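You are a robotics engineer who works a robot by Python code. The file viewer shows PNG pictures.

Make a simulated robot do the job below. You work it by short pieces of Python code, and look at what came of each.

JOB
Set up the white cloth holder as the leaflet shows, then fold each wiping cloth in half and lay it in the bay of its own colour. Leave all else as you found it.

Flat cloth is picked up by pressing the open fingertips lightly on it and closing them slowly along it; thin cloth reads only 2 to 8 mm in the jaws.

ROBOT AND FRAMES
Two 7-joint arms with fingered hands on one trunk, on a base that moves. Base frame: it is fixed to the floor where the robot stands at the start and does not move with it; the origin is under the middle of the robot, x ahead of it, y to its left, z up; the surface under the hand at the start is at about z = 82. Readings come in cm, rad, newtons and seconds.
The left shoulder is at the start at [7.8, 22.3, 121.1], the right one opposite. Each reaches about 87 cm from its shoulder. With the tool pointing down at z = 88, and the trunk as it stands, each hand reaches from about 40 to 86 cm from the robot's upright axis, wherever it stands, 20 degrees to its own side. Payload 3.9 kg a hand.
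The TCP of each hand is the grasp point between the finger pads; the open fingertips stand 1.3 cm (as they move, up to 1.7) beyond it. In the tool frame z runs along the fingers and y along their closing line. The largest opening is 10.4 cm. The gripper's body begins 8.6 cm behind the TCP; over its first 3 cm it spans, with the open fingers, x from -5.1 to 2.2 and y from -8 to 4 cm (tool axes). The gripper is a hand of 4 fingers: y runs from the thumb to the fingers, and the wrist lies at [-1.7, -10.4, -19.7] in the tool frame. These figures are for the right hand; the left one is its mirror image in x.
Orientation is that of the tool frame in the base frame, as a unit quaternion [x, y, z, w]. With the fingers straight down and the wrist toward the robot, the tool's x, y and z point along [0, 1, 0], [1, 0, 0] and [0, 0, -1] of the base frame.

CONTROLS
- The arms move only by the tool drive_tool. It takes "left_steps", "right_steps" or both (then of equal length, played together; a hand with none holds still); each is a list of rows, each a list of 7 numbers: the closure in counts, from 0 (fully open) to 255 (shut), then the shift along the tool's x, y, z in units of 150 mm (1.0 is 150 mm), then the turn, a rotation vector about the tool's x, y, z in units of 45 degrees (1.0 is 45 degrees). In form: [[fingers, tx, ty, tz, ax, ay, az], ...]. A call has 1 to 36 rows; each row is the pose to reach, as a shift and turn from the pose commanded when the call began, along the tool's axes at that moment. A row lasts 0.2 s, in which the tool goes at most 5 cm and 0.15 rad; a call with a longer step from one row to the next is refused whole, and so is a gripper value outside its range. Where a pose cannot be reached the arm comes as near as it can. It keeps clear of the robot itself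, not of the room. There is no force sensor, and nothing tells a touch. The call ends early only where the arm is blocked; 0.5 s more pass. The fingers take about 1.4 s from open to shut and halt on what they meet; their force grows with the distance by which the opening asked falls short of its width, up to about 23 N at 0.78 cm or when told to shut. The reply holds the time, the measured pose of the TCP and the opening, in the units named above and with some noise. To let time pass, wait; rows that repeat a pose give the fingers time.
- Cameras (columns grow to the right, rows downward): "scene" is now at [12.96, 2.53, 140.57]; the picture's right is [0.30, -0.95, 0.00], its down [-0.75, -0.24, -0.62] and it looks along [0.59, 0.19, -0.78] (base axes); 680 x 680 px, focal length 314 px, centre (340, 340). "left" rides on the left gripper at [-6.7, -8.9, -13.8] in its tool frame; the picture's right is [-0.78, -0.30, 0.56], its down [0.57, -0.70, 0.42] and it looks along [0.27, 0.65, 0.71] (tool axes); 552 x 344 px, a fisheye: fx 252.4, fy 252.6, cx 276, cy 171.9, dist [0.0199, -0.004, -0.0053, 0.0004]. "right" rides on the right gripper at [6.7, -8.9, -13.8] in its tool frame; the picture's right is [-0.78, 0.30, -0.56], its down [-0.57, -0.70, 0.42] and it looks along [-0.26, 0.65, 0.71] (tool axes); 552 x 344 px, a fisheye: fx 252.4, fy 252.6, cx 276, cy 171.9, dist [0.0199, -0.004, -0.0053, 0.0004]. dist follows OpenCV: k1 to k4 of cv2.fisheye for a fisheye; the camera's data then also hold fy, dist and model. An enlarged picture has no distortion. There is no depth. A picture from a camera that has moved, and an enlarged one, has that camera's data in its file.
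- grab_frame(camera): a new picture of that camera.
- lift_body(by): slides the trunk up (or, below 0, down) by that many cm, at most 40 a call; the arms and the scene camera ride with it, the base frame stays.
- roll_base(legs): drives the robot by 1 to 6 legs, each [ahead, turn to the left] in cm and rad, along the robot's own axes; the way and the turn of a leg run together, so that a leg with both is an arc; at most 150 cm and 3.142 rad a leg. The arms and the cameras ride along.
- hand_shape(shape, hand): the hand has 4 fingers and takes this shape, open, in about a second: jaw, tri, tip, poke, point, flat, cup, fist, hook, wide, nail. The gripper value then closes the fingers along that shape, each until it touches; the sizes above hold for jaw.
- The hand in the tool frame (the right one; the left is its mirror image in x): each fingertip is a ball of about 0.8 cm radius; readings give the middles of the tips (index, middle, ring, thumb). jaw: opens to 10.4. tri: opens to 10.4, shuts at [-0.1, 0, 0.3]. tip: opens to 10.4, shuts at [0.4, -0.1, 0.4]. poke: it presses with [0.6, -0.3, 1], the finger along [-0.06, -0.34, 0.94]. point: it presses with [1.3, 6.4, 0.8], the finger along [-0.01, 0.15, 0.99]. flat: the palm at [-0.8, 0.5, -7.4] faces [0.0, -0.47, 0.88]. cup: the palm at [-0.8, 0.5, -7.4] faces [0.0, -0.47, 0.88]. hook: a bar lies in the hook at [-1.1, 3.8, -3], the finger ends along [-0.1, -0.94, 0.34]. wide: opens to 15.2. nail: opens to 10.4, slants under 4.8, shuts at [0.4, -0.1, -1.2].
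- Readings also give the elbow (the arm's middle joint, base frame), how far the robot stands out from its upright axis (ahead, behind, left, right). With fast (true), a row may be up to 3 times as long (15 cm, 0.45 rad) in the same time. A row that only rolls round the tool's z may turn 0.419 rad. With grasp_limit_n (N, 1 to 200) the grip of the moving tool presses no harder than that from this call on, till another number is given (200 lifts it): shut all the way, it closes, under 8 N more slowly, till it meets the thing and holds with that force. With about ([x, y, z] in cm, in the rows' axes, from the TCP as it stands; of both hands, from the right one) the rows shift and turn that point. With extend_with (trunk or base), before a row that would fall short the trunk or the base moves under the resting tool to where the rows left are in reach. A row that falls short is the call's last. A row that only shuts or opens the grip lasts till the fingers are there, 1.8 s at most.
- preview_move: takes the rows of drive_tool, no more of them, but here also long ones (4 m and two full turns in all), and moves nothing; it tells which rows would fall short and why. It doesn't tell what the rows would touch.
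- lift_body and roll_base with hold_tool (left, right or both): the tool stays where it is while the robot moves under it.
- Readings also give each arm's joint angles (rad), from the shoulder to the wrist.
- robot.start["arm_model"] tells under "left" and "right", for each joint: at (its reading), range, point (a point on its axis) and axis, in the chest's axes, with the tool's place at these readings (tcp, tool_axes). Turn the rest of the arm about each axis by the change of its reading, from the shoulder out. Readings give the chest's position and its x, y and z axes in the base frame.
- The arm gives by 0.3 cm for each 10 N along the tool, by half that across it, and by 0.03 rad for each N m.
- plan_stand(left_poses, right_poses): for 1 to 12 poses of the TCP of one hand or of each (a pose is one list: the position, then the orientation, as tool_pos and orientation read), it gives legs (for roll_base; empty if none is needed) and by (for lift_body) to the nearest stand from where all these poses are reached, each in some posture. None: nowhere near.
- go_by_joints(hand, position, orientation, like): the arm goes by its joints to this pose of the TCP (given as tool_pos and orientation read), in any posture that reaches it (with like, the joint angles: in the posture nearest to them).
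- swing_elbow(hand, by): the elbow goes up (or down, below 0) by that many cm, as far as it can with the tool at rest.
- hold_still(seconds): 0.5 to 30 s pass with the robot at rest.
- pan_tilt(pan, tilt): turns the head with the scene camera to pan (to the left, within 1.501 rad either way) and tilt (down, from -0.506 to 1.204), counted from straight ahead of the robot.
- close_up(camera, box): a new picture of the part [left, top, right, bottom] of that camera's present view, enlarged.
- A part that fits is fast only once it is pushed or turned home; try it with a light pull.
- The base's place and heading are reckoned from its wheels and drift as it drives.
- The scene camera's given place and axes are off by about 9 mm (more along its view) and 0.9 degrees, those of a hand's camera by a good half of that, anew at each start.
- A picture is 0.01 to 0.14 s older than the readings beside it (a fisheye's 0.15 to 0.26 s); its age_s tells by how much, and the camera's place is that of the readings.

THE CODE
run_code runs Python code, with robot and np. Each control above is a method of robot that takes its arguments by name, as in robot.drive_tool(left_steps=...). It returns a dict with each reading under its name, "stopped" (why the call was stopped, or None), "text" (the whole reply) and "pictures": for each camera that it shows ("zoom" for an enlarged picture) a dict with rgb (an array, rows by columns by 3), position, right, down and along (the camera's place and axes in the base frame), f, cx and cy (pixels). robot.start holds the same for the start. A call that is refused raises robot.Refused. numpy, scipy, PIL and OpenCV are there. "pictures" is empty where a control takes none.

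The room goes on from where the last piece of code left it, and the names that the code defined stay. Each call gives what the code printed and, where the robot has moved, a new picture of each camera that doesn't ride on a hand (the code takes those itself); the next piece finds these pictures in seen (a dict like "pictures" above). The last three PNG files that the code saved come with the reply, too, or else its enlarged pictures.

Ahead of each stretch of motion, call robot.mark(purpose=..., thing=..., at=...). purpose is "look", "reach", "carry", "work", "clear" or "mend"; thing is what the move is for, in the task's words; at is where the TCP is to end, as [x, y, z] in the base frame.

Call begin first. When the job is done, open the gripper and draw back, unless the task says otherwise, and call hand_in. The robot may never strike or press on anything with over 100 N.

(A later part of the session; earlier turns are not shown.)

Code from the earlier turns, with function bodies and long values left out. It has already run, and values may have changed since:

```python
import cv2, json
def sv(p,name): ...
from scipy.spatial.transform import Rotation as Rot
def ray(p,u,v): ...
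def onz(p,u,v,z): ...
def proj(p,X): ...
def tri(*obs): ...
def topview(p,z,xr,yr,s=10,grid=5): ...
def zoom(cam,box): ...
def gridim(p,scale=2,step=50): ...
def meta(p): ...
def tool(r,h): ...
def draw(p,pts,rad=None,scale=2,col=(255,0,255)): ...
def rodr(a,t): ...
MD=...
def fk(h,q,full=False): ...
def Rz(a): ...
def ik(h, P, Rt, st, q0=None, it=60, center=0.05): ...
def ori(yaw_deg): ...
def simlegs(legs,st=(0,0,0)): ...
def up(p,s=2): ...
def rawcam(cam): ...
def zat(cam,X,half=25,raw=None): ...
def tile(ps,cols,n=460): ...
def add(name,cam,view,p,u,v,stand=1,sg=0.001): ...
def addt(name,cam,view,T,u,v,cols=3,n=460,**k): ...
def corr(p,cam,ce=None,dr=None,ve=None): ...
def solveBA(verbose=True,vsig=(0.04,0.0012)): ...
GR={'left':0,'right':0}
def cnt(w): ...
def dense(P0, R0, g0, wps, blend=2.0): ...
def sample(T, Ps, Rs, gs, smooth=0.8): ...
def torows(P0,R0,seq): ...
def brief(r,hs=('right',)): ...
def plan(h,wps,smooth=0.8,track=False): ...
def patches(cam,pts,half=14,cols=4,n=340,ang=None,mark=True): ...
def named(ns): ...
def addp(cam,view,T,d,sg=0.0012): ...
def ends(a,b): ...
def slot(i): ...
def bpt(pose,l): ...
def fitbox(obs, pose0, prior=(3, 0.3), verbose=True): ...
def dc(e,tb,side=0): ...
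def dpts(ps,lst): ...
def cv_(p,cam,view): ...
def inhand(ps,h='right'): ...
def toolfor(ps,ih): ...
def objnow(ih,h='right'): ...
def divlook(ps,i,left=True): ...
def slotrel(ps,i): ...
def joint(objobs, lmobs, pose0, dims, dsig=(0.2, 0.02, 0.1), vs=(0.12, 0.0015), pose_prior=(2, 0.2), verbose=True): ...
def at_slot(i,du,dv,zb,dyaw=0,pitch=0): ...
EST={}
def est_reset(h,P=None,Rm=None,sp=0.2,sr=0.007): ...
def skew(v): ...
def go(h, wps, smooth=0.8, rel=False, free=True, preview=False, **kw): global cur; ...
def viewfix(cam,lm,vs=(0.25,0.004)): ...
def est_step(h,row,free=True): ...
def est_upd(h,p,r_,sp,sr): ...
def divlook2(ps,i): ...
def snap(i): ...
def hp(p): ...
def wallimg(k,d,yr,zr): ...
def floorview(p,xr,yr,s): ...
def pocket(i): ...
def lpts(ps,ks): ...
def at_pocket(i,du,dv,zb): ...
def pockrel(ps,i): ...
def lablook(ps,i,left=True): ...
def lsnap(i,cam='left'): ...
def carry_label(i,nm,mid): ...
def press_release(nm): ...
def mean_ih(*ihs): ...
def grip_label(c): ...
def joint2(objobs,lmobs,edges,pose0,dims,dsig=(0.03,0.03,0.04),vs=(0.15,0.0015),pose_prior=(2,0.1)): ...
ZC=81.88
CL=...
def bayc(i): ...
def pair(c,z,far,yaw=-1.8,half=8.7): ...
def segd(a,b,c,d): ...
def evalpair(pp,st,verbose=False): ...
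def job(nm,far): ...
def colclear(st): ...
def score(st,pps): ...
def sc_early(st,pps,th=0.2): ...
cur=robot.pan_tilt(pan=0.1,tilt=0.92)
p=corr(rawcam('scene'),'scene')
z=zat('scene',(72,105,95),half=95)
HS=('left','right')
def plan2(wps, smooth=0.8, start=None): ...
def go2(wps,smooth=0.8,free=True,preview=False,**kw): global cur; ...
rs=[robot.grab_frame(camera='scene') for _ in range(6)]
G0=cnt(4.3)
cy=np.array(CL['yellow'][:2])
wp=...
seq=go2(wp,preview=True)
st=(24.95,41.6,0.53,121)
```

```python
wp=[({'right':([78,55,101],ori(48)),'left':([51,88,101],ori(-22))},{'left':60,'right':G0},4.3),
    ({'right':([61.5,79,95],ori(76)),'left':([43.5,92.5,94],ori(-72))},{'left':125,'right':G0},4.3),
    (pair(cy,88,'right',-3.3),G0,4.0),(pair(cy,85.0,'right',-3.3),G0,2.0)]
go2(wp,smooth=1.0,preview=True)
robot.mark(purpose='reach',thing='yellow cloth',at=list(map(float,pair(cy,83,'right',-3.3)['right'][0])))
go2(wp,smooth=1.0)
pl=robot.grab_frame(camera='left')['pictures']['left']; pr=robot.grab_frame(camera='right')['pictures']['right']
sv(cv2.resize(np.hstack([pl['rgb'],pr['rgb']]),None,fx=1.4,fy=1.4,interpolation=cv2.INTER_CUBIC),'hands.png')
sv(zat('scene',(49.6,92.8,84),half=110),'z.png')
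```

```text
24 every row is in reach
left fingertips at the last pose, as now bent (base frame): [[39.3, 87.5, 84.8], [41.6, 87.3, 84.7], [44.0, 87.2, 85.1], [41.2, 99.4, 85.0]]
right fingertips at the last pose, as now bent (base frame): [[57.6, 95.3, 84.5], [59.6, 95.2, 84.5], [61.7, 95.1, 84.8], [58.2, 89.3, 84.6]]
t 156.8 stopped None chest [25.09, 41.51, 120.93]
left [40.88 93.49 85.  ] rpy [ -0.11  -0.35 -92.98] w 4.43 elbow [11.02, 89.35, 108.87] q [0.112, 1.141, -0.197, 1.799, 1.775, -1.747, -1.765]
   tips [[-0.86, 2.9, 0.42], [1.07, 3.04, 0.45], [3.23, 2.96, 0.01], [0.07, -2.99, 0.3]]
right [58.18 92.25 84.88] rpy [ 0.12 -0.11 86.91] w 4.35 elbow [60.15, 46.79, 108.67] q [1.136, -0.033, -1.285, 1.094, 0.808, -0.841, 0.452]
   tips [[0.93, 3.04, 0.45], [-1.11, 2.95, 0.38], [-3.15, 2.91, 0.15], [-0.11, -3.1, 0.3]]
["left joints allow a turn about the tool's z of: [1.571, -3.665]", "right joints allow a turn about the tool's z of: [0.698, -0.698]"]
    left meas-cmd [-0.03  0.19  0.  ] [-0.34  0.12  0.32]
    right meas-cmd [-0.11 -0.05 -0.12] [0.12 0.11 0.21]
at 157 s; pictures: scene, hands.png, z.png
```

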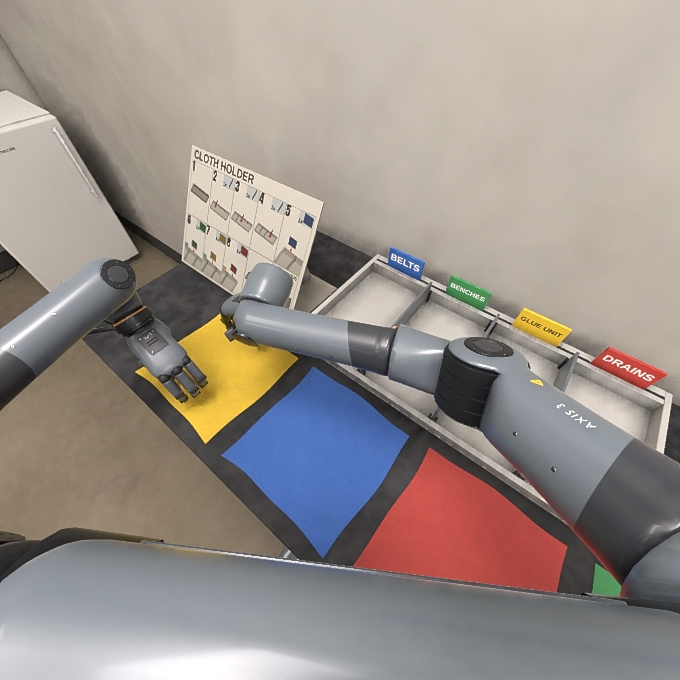

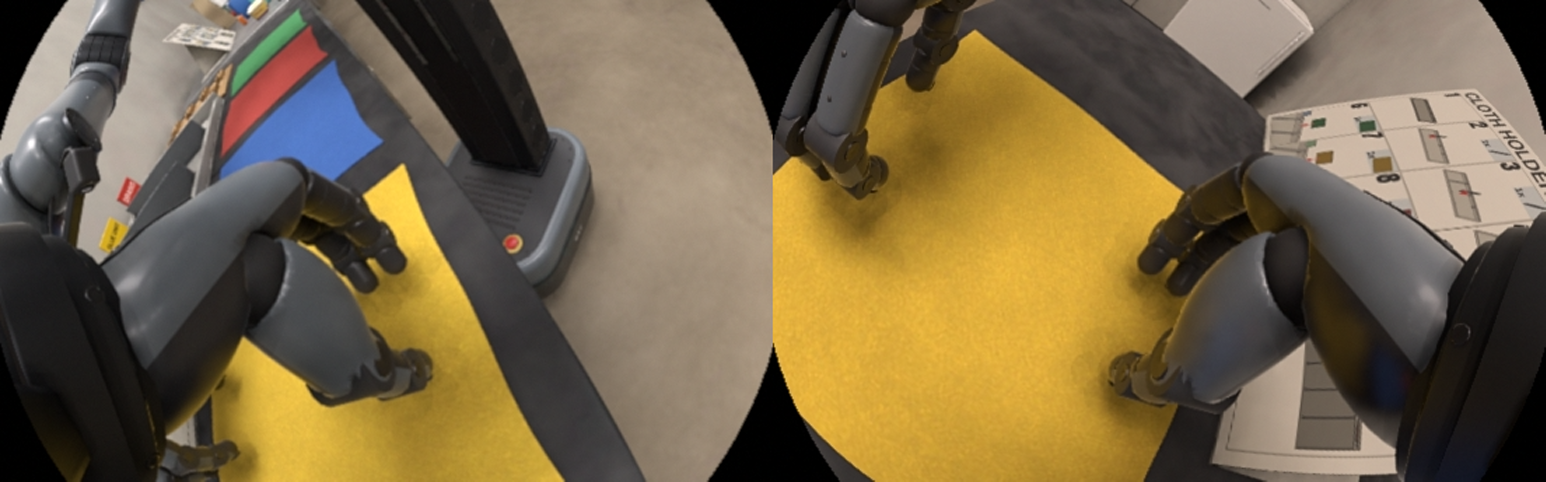

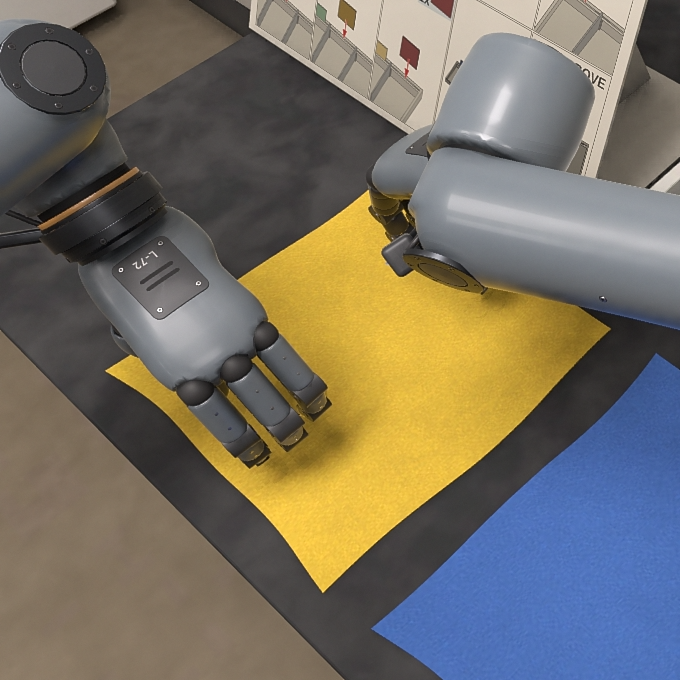

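```python
z=corr(zat('scene',(49.6,92.8,84),half=110),'scene')
def tv(p,xr,yr,zz=ZC,s=16,marks=()):
    im=topview(p,zz,xr,yr,s=s)
    for X in marks: cv2.drawMarker(im,(int(round((yr[1]-X[1])*s)),int(round((xr[1]-X[0])*s))),(255,0,0),0,14,2)
    return im
mk=[EST[h][0] for h in HS]
sv(np.hstack([tv(z,(32,67),(76,110),marks=mk),tv(corr(rawcam('right'),'right'),(32,67),(76,110),marks=mk),tv(corr(rawcam('left'),'left'),(32,67),(76,110),marks=mk)]),'top.png')
```

```text
at 157 s; pictures: top.png
```

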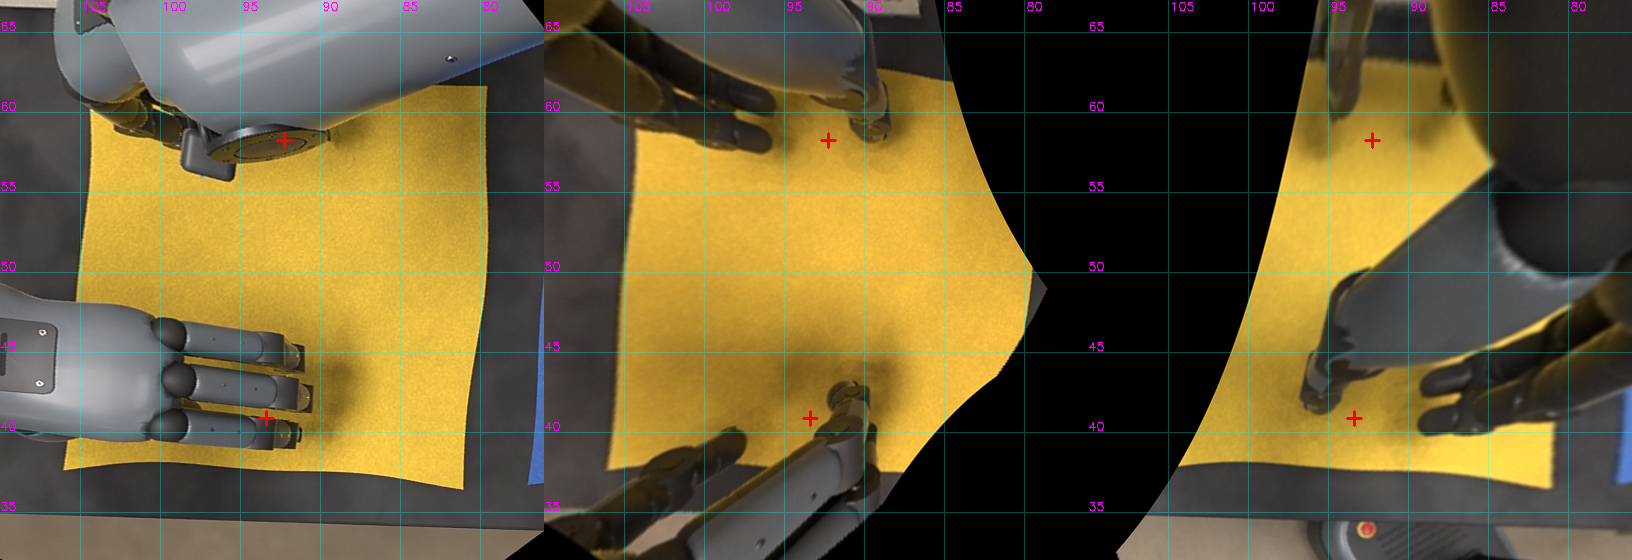

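```python
PL=np.array([41.3,93.4,82.8]); PR=np.array([58.6,92.0,82.8])
RL,RR=ori(-3.3-90),ori(-3.3+90)
go2([({'left':(PL+[0,0,0.7],RL),'right':(PR+[0,0,0.7],RR)},None,1.0),({'left':(PL,RL),'right':(PR,RR)},None,0.4)],smooth=0.5,free=False)
def hands(name='hands.png',k=1.4):
    pl=robot.grab_frame(camera='left')['pictures']['left']; pr=robot.grab_frame(camera='right')['pictures']['right']
    sv(cv2.resize(np.hstack([pl['rgb'],pr['rgb']]),None,fx=k,fy=k,interpolation=cv2.INTER_CUBIC),name)
def tipz(h,half=55):
    return zat(h,tool(cur,h)[0]+[0,0,-0.5],half=half)['rgb']
a_,b_=tipz('left'),tipz('right'); print(a_.shape,b_.shape)
sv(np.hstack([a_,b_]),'tips.png')
```

```text
t 158.4 stopped None chest [24.97, 41.33, 120.99]
left [41.33 93.4  83.42] rpy [  0.01  -0.23 -93.55] w 4.34 elbow [11.99, 89.18, 107.97] q [0.138, 1.105, -0.243, 1.754, 1.737, -1.737, -1.798]
   tips [[-0.95, 2.79, 0.4], [1.03, 2.95, 0.4], [3.23, 2.96, 0.01], [0.08, -3.05, 0.38]]
right [58.71 91.92 83.41] rpy [ 0.    0.   86.91] w 4.42 elbow [60.45, 47.1, 109.34] q [1.171, -0.028, -1.37, 1.052, 0.869, -0.768, 0.475]
   tips [[0.93, 3.04, 0.45], [-1.09, 2.89, 0.33], [-3.15, 2.91, 0.15], [-0.11, -3.1, 0.3]]
["left joints allow a turn about the tool's z of: [1.571, -3.491]", "right joints allow a turn about the tool's z of: [0.698, -0.524]"]
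    left meas-cmd [0.03 0.   0.62] [-0.23  0.01 -0.25]
    right meas-cmd [ 0.11 -0.08  0.61] [-0.   -0.    0.21]
(552, 552, 3) (552, 552, 3)
at 158 s; pictures: scene, tips.png
```

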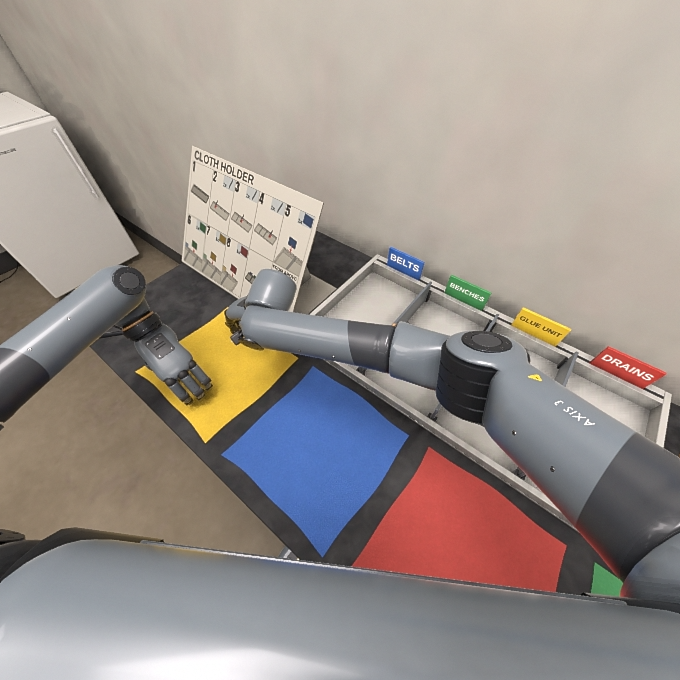

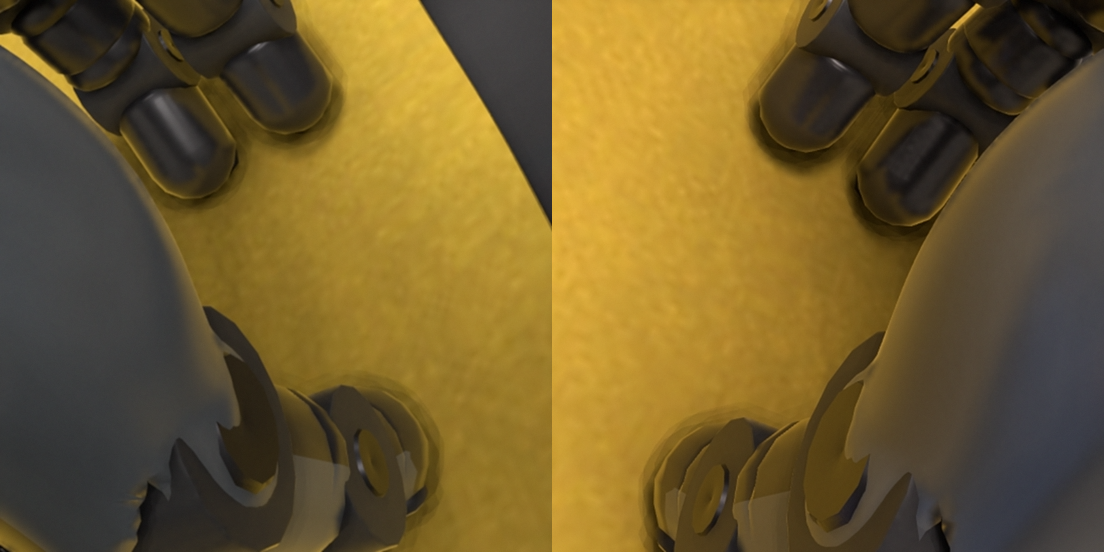

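```python
robot.mark(purpose='work',thing='yellow cloth',at=[58.6,92.0,83.2])
PL[2]=PR[2]=83.2
def close2(dz=0.0,n=9,g1=255):
    global cur
    gs=np.linspace(GR['left'],g1,n+1)[1:]
    rows=([[GR['left'],0,0,-dz/15,0,0,0]] if dz else [])+[[float(round(g)),0,0,-dz/15,0,0,0] for g in gs]
    cur=robot.drive_tool(left_steps=rows,right_steps=rows); brief(cur,HS)
    for h in HS: GR[h]=g1; est_step(h,rows[-1],False)
close2(dz=0.4)
sv(np.hstack([tipz('left',70),tipz('right',70)]),'tips.png')
sv(zat('scene',(49.6,92.8,84),half=110),'z.png')
```

```text
t 162.9 stopped None chest [24.95, 41.35, 120.86]
left [41.37 93.42 83.47] rpy [ -0.01   0.23 -93.67] w 0.02 elbow [12.05, 89.22, 107.77] q [0.134, 1.11, -0.241, 1.766, 1.731, -1.731, -1.791]
   tips [[-0.67, 0.5, 0.55], [1.08, 0.19, 0.4], [2.89, -0.02, 0.1], [0.01, -0.38, 0.4]]
right [58.74 92.05 83.34] rpy [ 0.12 -0.11 86.91] w 0.0 elbow [60.52, 46.78, 108.86] q [1.169, -0.023, -1.367, 1.065, 0.864, -0.77, 0.478]
   tips [[0.71, 0.32, 0.32], [-1.13, 0.12, 0.39], [-2.88, 0.11, 0.11], [-0.14, -0.41, 0.31]]
["left joints allow a turn about the tool's z of: [1.571, -3.491]", "right joints allow a turn about the tool's z of: [0.698, -0.524]"]
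    left meas-cmd [0.07 0.02 0.27] [ 0.23 -0.01 -0.37]
    right meas-cmd [0.14 0.05 0.14] [0.12 0.11 0.21]
at 163 s; pictures: scene, tips.png, z.png
```

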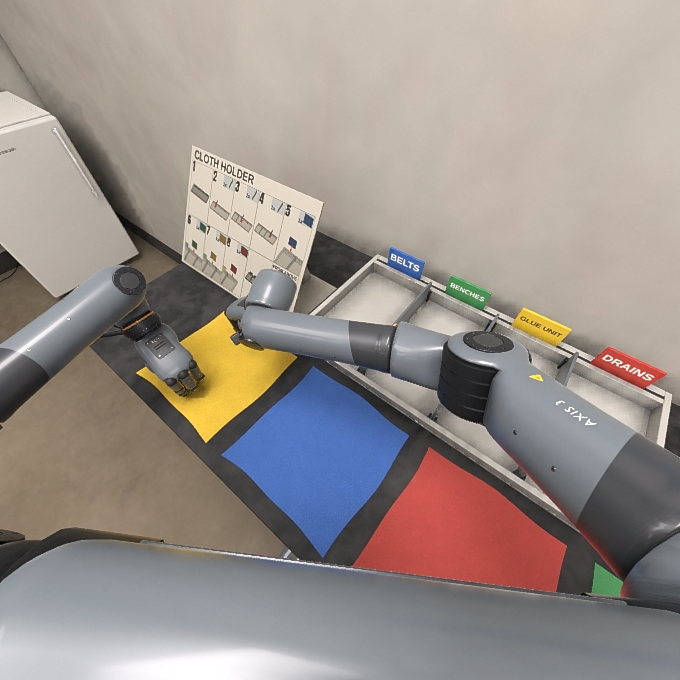

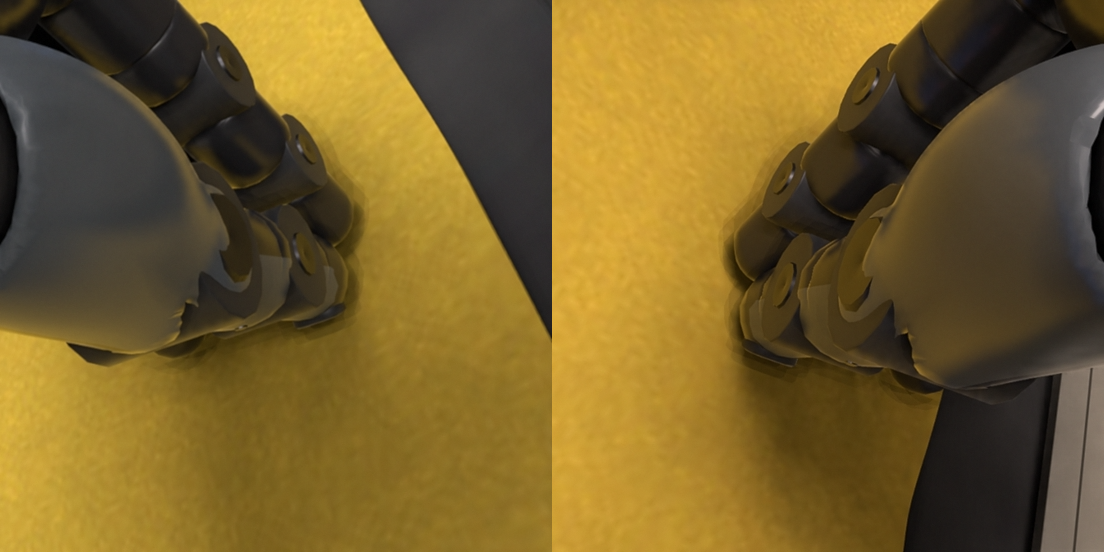

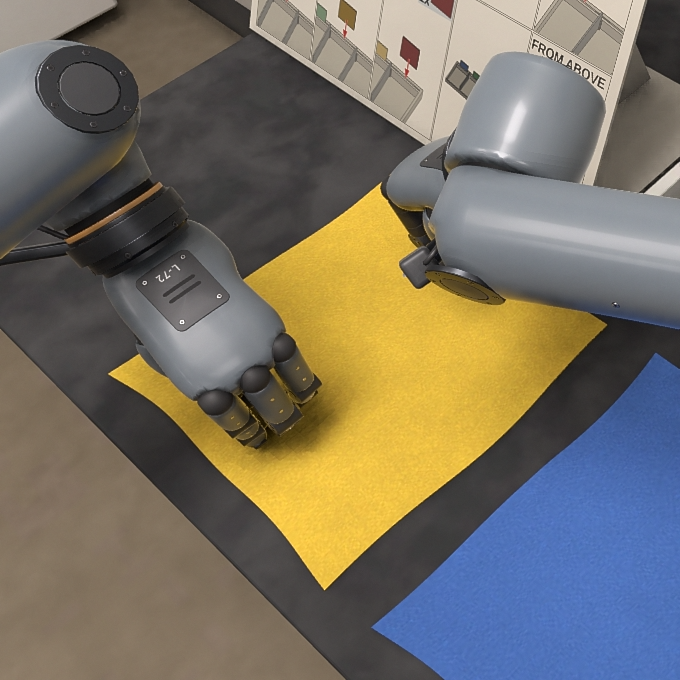

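```python
z2=corr(zat('scene',(49.6,92.8,84),half=110),'scene')
sv(np.hstack([tv(z,(32,67),(76,110),s=20),tv(z2,(32,67),(76,110),s=20)]),'top.png')
def edgeprof(p,side,xr,yr,col,s=40):
    im=topview(p,ZC,xr,yr,s=s,grid=0).astype(float)
    f={'blue':im[...,2]-im[...,0],'yellow':im[...,0]-im[...,2],'red':im[...,0]-im[...,1]}[col]
    if side in 'LR':
        hi=np.median(f[:,-8:] if side=='L' else f[:,:8],axis=1,keepdims=True); lo=np.median(f[:,:8] if side=='L' else f[:,-8:],axis=1,keepdims=True)
        a=np.clip((f-lo)/(hi-lo),-0.2,1.2).sum(1)/s
        return xr[1]-np.arange(f.shape[0])/s,(yr[0]+a if side=='L' else yr[1]-a)
from PIL import ImageDraw
def plot(curves,name,W=1200,H=500):
    im=np.full((H,W,3),255,np.uint8); xs=np.concatenate([c[0] for c in curves]); ys=np.concatenate([c[1] for c in curves])
    x0,x1,y0,y1=xs.min(),xs.max(),np.percentile(ys,0.5),np.percentile(ys,99.5)
    for x in np.arange(np.ceil(x0),x1): cv2.line(im,(int((x-x0)/(x1-x0)*W),0),(int((x-x0)/(x1-x0)*W),H),(220,220,220),1); cv2.putText(im,'%d'%x,(int((x-x0)/(x1-x0)*W),12),0,0.4,(0,0,0),1)
    for c,col in zip(curves,[(255,0,0),(0,0,255),(0,150,0),(0,0,0)]):
        cv2.polylines(im,[np.c_[(c[0]-x0)/(x1-x0)*W,H-10-(c[1]-y0)/(y1-y0)*(H-30)].astype(np.int32)],False,col,1)
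    cv2.putText(im,'%.2f..%.2f'%(y0,y1),(5,H-5),0,0.5,(0,0,0),1); sv(im,name)
zb=corr(zat('scene',(48.5,51.3,ZC),half=80),'scene'); c1=edgeprof(zb,'R',(36.3,60.3),(49.3,53.3),'blue')
zb2=corr(zat('scene',(49,76.2,ZC),half=70),'scene'); c2=edgeprof(zb2,'L',(37.3,61.3),(74.5,78.2),'blue')
plot([c1,(c2[0]-1.1,c2[1]-24.8)],'edge.png')
```

```text
at 163 s; pictures: top.png, edge.png
```

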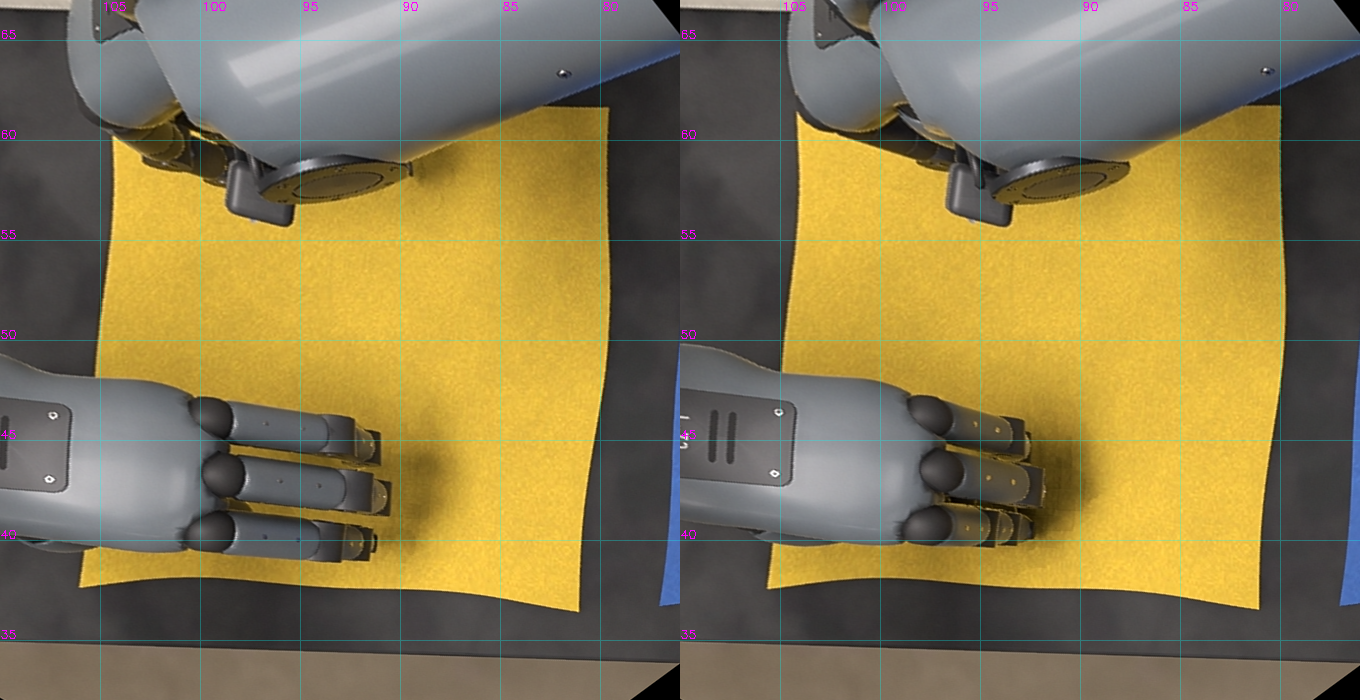

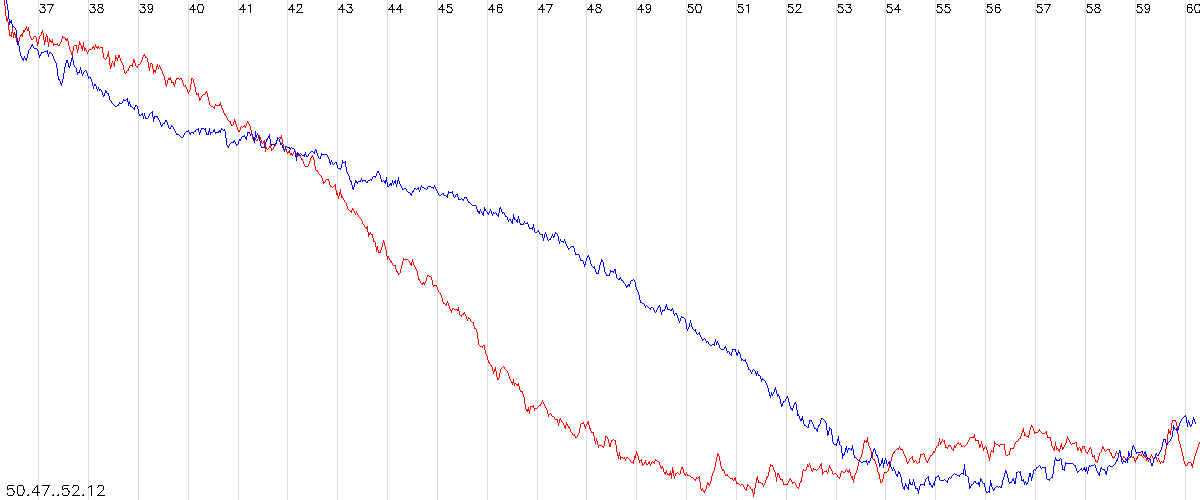

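```python
robot.mark(purpose='mend',thing='yellow cloth',at=[58.6,92.0,85.0])
go2([({'left':(PL+[0,0,1.8],RL),'right':(PR+[0,0,1.8],RR)},None,0.9)],smooth=0.4)
sv(np.hstack([tipz('left',70),tipz('right',70)]),'tips.png')
z3=corr(zat('scene',(49.6,92.8,84),half=110),'scene')
sv(np.hstack([tv(z2,(32,67),(76,110),s=20),tv(z3,(32,67),(76,110),s=20)]),'top.png')
```

```text
t 165.0 stopped None chest [25.0, 41.47, 121.0]
left [41.17 93.6  85.07] rpy [ -0.01   0.23 -93.67] w 0.02 elbow [11.57, 89.2, 108.56] q [0.124, 1.134, -0.208, 1.798, 1.763, -1.749, -1.768]
   tips [[-0.67, 0.5, 0.55], [1.14, 0.28, 0.42], [2.96, 0.4, 0.11], [0.14, -0.12, 0.2]]
right [58.55 92.04 84.94] rpy [ 0.12 -0.11 86.91] w 0.0 elbow [61.08, 47.01, 109.95] q [1.187, -0.005, -1.346, 1.103, 0.869, -0.805, 0.485]
   tips [[0.64, 0.56, 0.38], [-1.07, 0.29, 0.5], [-2.96, 0.41, 0.07], [-0.1, -0.21, 0.21]]
["left joints allow a turn about the tool's z of: [1.571, -3.665]", "right joints allow a turn about the tool's z of: [0.873, -0.524]"]
    left meas-cmd [-0.13  0.2   0.07] [ 0.23 -0.01 -0.37]
    right meas-cmd [-0.05  0.04 -0.06] [0.12 0.11 0.21]
at 166 s; pictures: scene, tips.png, top.png
```

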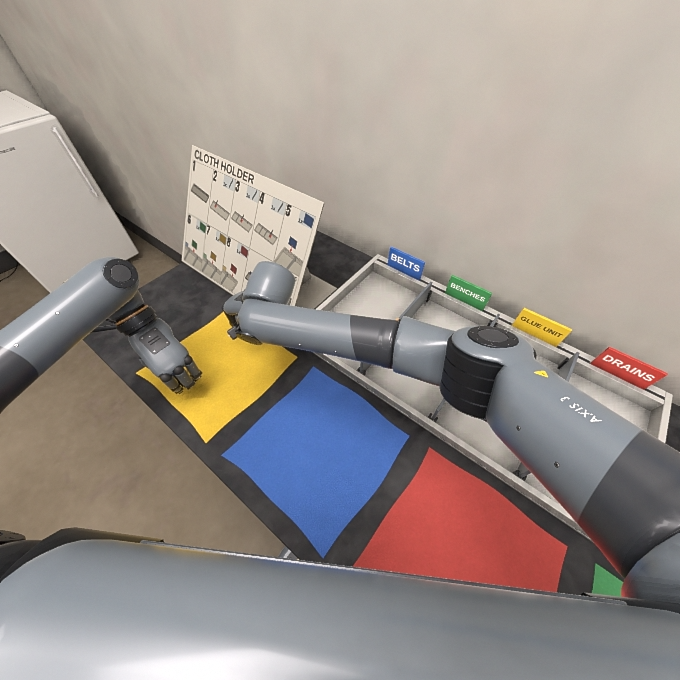

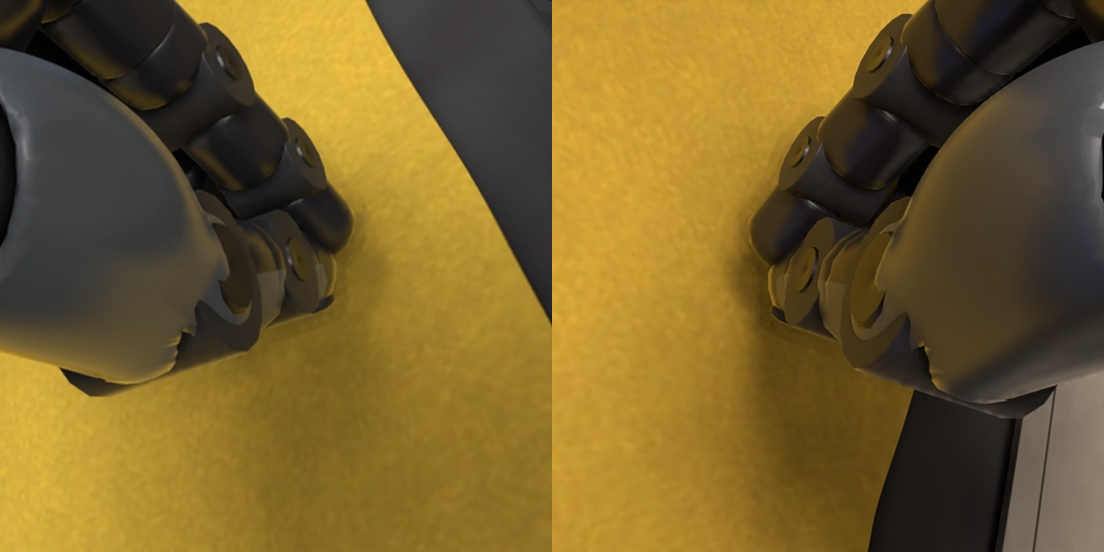

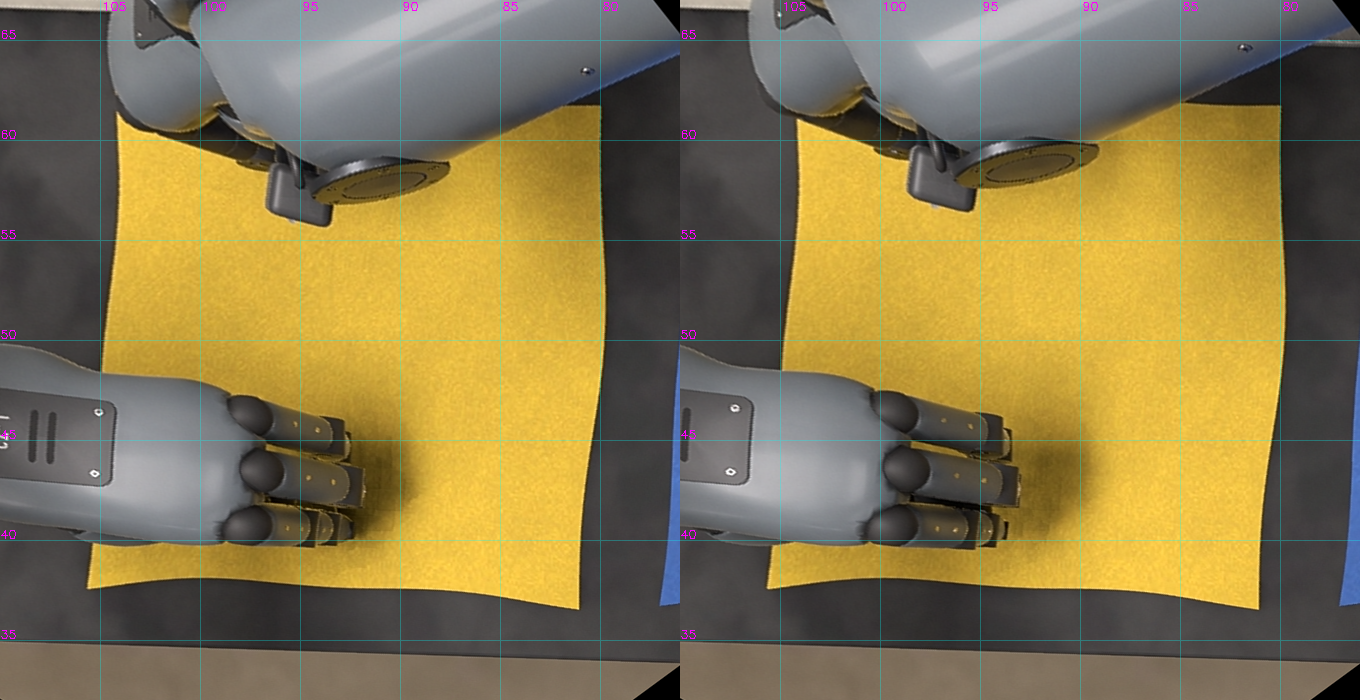

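```python
G1=cnt(7.8)
PL=np.array([41.3,93.25,83.25]); PR=np.array([58.6,92.05,83.25])
go2([({'left':(PL+[0,0,1.2],RL),'right':(PR+[0,0,1.2],RR)},G1,1.0),({'left':(PL+[0,0,0.7],RL),'right':(PR+[0,0,0.7],RR)},None,0.25),({'left':(PL,RL),'right':(PR,RR)},None,0.35)],smooth=0.5,free=False)
t0=np.hstack([tipz('left',90),tipz('right',90)])
close2(n=10,g1=round(cnt(4.2)))
sv(np.vstack([t0,np.hstack([tipz('left',90),tipz('right',90)])]),'tips.png')
sv(zat('scene',(49.6,92.8,84),half=110),'z.png')
```

```text
t 176.3 stopped None chest [24.96, 41.45, 121.01]
left [41.26 93.37 83.39] rpy [  0.     0.   -93.32] w 7.8 elbow [11.61, 88.97, 108.02] q [0.126, 1.11, -0.236, 1.773, 1.733, -1.73, -1.785]
   tips [[-1.04, 4.65, 0.39], [1.08, 4.61, 0.37], [3.43, 4.7, 0.04], [0.02, -4.72, 0.27]]
right [58.66 92.04 83.33] rpy [ 0.12 -0.23 86.91] w 7.18 elbow [60.78, 46.81, 109.36] q [1.164, -0.024, -1.361, 1.063, 0.855, -0.77, 0.476]
   tips [[1.05, 4.38, 0.44], [-1.06, 4.57, 0.43], [-3.27, 4.1, 0.05], [-0.03, -4.15, 0.38]]
["left joints allow a turn about the tool's z of: [1.571, -3.491]", "right joints allow a turn about the tool's z of: [0.698, -0.524]"]
    left meas-cmd [-0.04  0.12  0.14] [ 0.   -0.   -0.02]
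    right meas-cmd [ 0.06 -0.01  0.08] [0.23 0.11 0.21]
t 182.5 stopped None chest [24.98, 41.45, 121.0]
left [41.29 93.32 83.38] rpy [  0.     0.   -93.32] w 4.14 elbow [11.61, 88.97, 108.02] q [0.126, 1.108, -0.236, 1.773, 1.733, -1.73, -1.785]
   tips [[-0.94, 2.92, 0.39], [1.05, 2.99, 0.38], [3.24, 2.61, 0.03], [-0.07, -2.59, 0.33]]
right [58.66 92.06 83.28] rpy [ 0.12 -0.23 86.79] w 2.79 elbow [60.6, 47.08, 109.04] q [1.164, -0.026, -1.361, 1.059, 0.857, -0.77, 0.475]
   tips [[0.91, 1.89, 0.24], [-1.07, 2.42, 0.34], [-3.09, 1.88, 0.01], [0.06, -1.53, 0.07]]
["left joints allow a turn about the tool's z of: [1.571, -3.491]", "right joints allow a turn about the tool's z of: [0.698, -0.524]"]
    left meas-cmd [-0.01  0.07  0.13] [ 0.   -0.   -0.02]
    right meas-cmd [0.06 0.01 0.03] [0.23 0.11 0.09]
at 183 s; pictures: scene, tips.png, z.png
```

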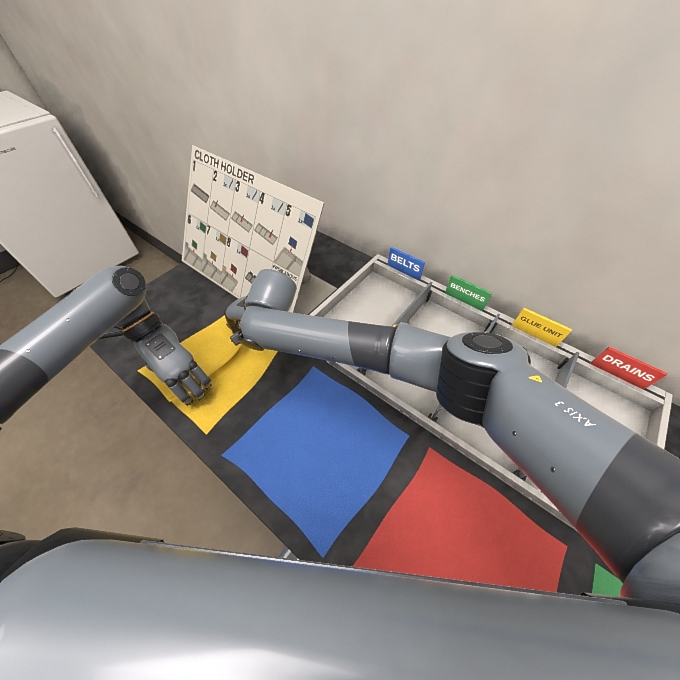

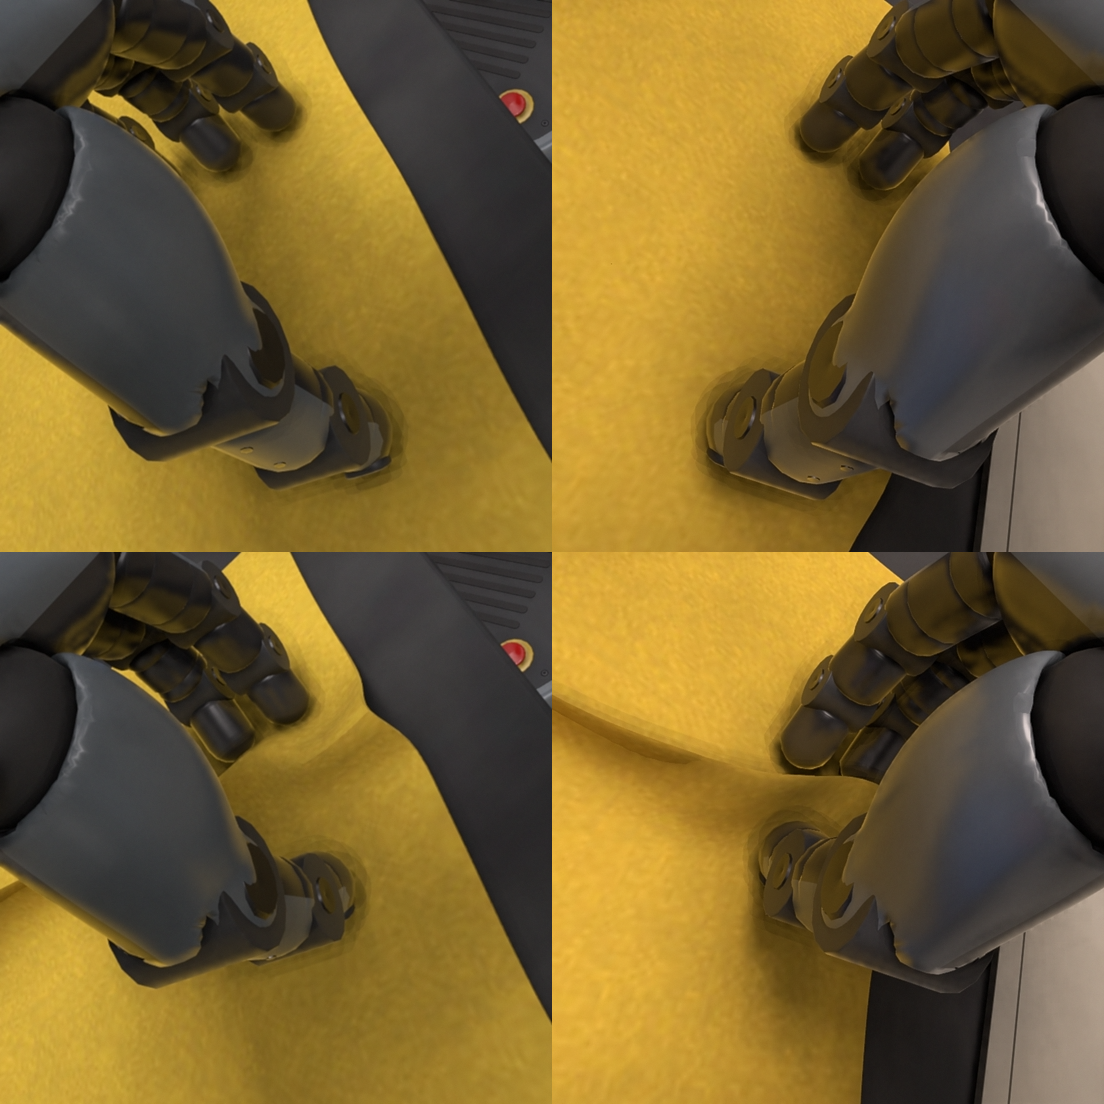

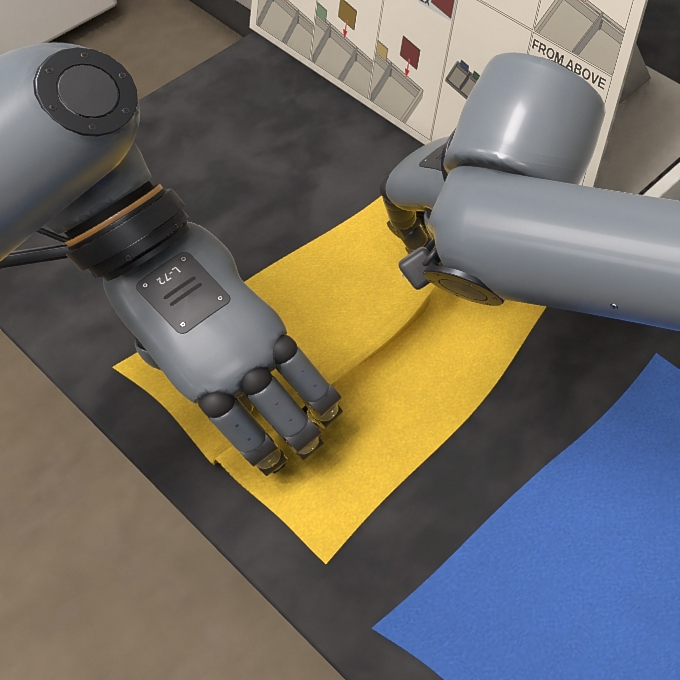

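```python
z4=corr(zat('scene',(49.6,92.8,84),half=110),'scene')
close2(n=7,g1=255)
z5=corr(zat('scene',(49.6,92.8,84),half=110),'scene')
sv(np.hstack([tipz('left',80),tipz('right',80)]),'tips.png')
mk=[EST[h][0] for h in HS]
sv(np.hstack([tv(z4,(32,67),(76,110),marks=mk),tv(z5,(32,67),(76,110),marks=mk),tv(corr(rawcam('right'),'right'),(32,67),(76,110),marks=mk)]),'top.png')
```

```text
t 185.8 stopped None chest [24.98, 41.42, 121.01]
left [41.41 93.31 83.39] rpy [  0.     0.   -93.32] w 0.94 elbow [11.61, 88.97, 108.02] q [0.126, 1.108, -0.236, 1.773, 1.733, -1.728, -1.785]
   tips [[-0.78, 1.22, 0.25], [1.09, 1.08, 0.23], [2.95, 0.95, 0.04], [-0.01, -0.03, -0.14]]
right [58.67 92.01 83.3 ] rpy [ 0.12 -0.11 86.79] w 0.87 elbow [60.6, 47.08, 109.04] q [1.164, -0.026, -1.361, 1.059, 0.859, -0.771, 0.475]
   tips [[0.8, 1.06, 0.32], [-1.03, 1.16, 0.3], [-3.02, 0.79, 0.03], [0.1, -0.45, 0.03]]
["left joints allow a turn about the tool's z of: [1.571, -3.491]", "right joints allow a turn about the tool's z of: [0.698, -0.524]"]
    left meas-cmd [0.11 0.06 0.14] [ 0.   -0.   -0.02]
    right meas-cmd [ 0.07 -0.04  0.05] [0.12 0.11 0.09]
at 186 s; pictures: scene, tips.png, top.png
```

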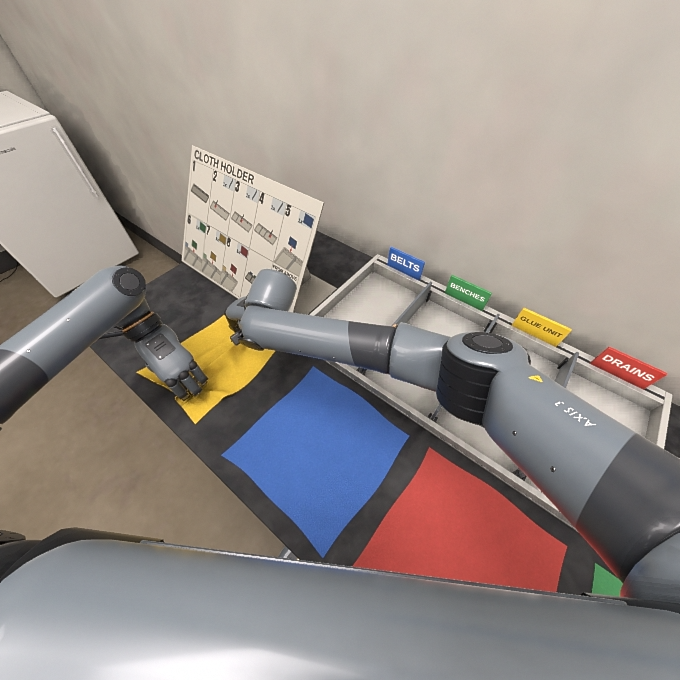

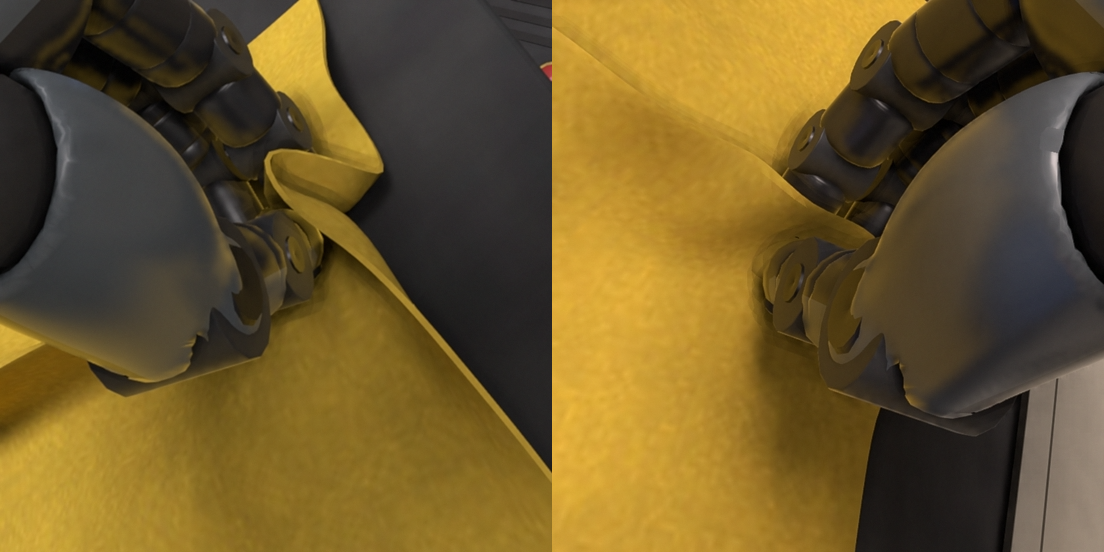

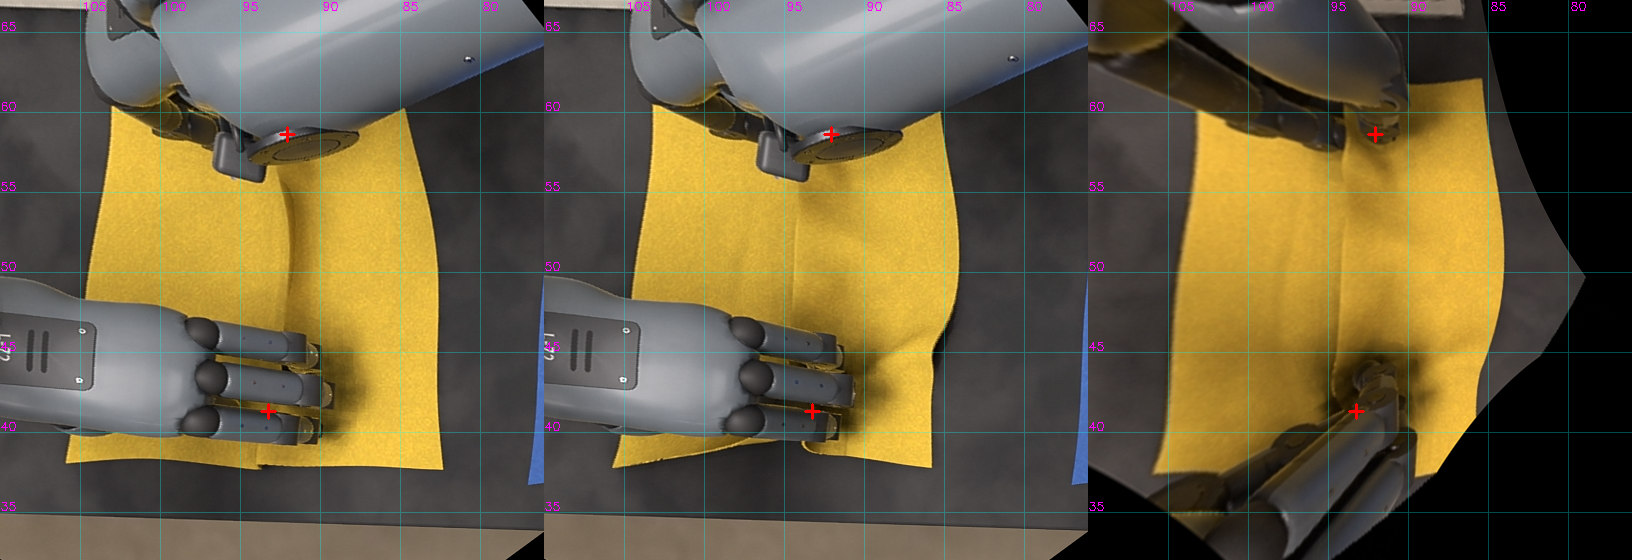

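```python
sv(zat('scene',(43,94,83),half=55),'a.png')
sv(np.hstack([zoom('right',[0,0,344,344])['rgb'],zoom('left',[150,0,494,344])['rgb']]),'b.png')
sv(np.hstack([zat('left',(39.5,93.5,83.5),half=35)['rgb'],zat('right',(45,93,83.5),half=70)['rgb']]),'c.png')
```

```text
at 186 s; pictures: a.png, b.png, c.png
```

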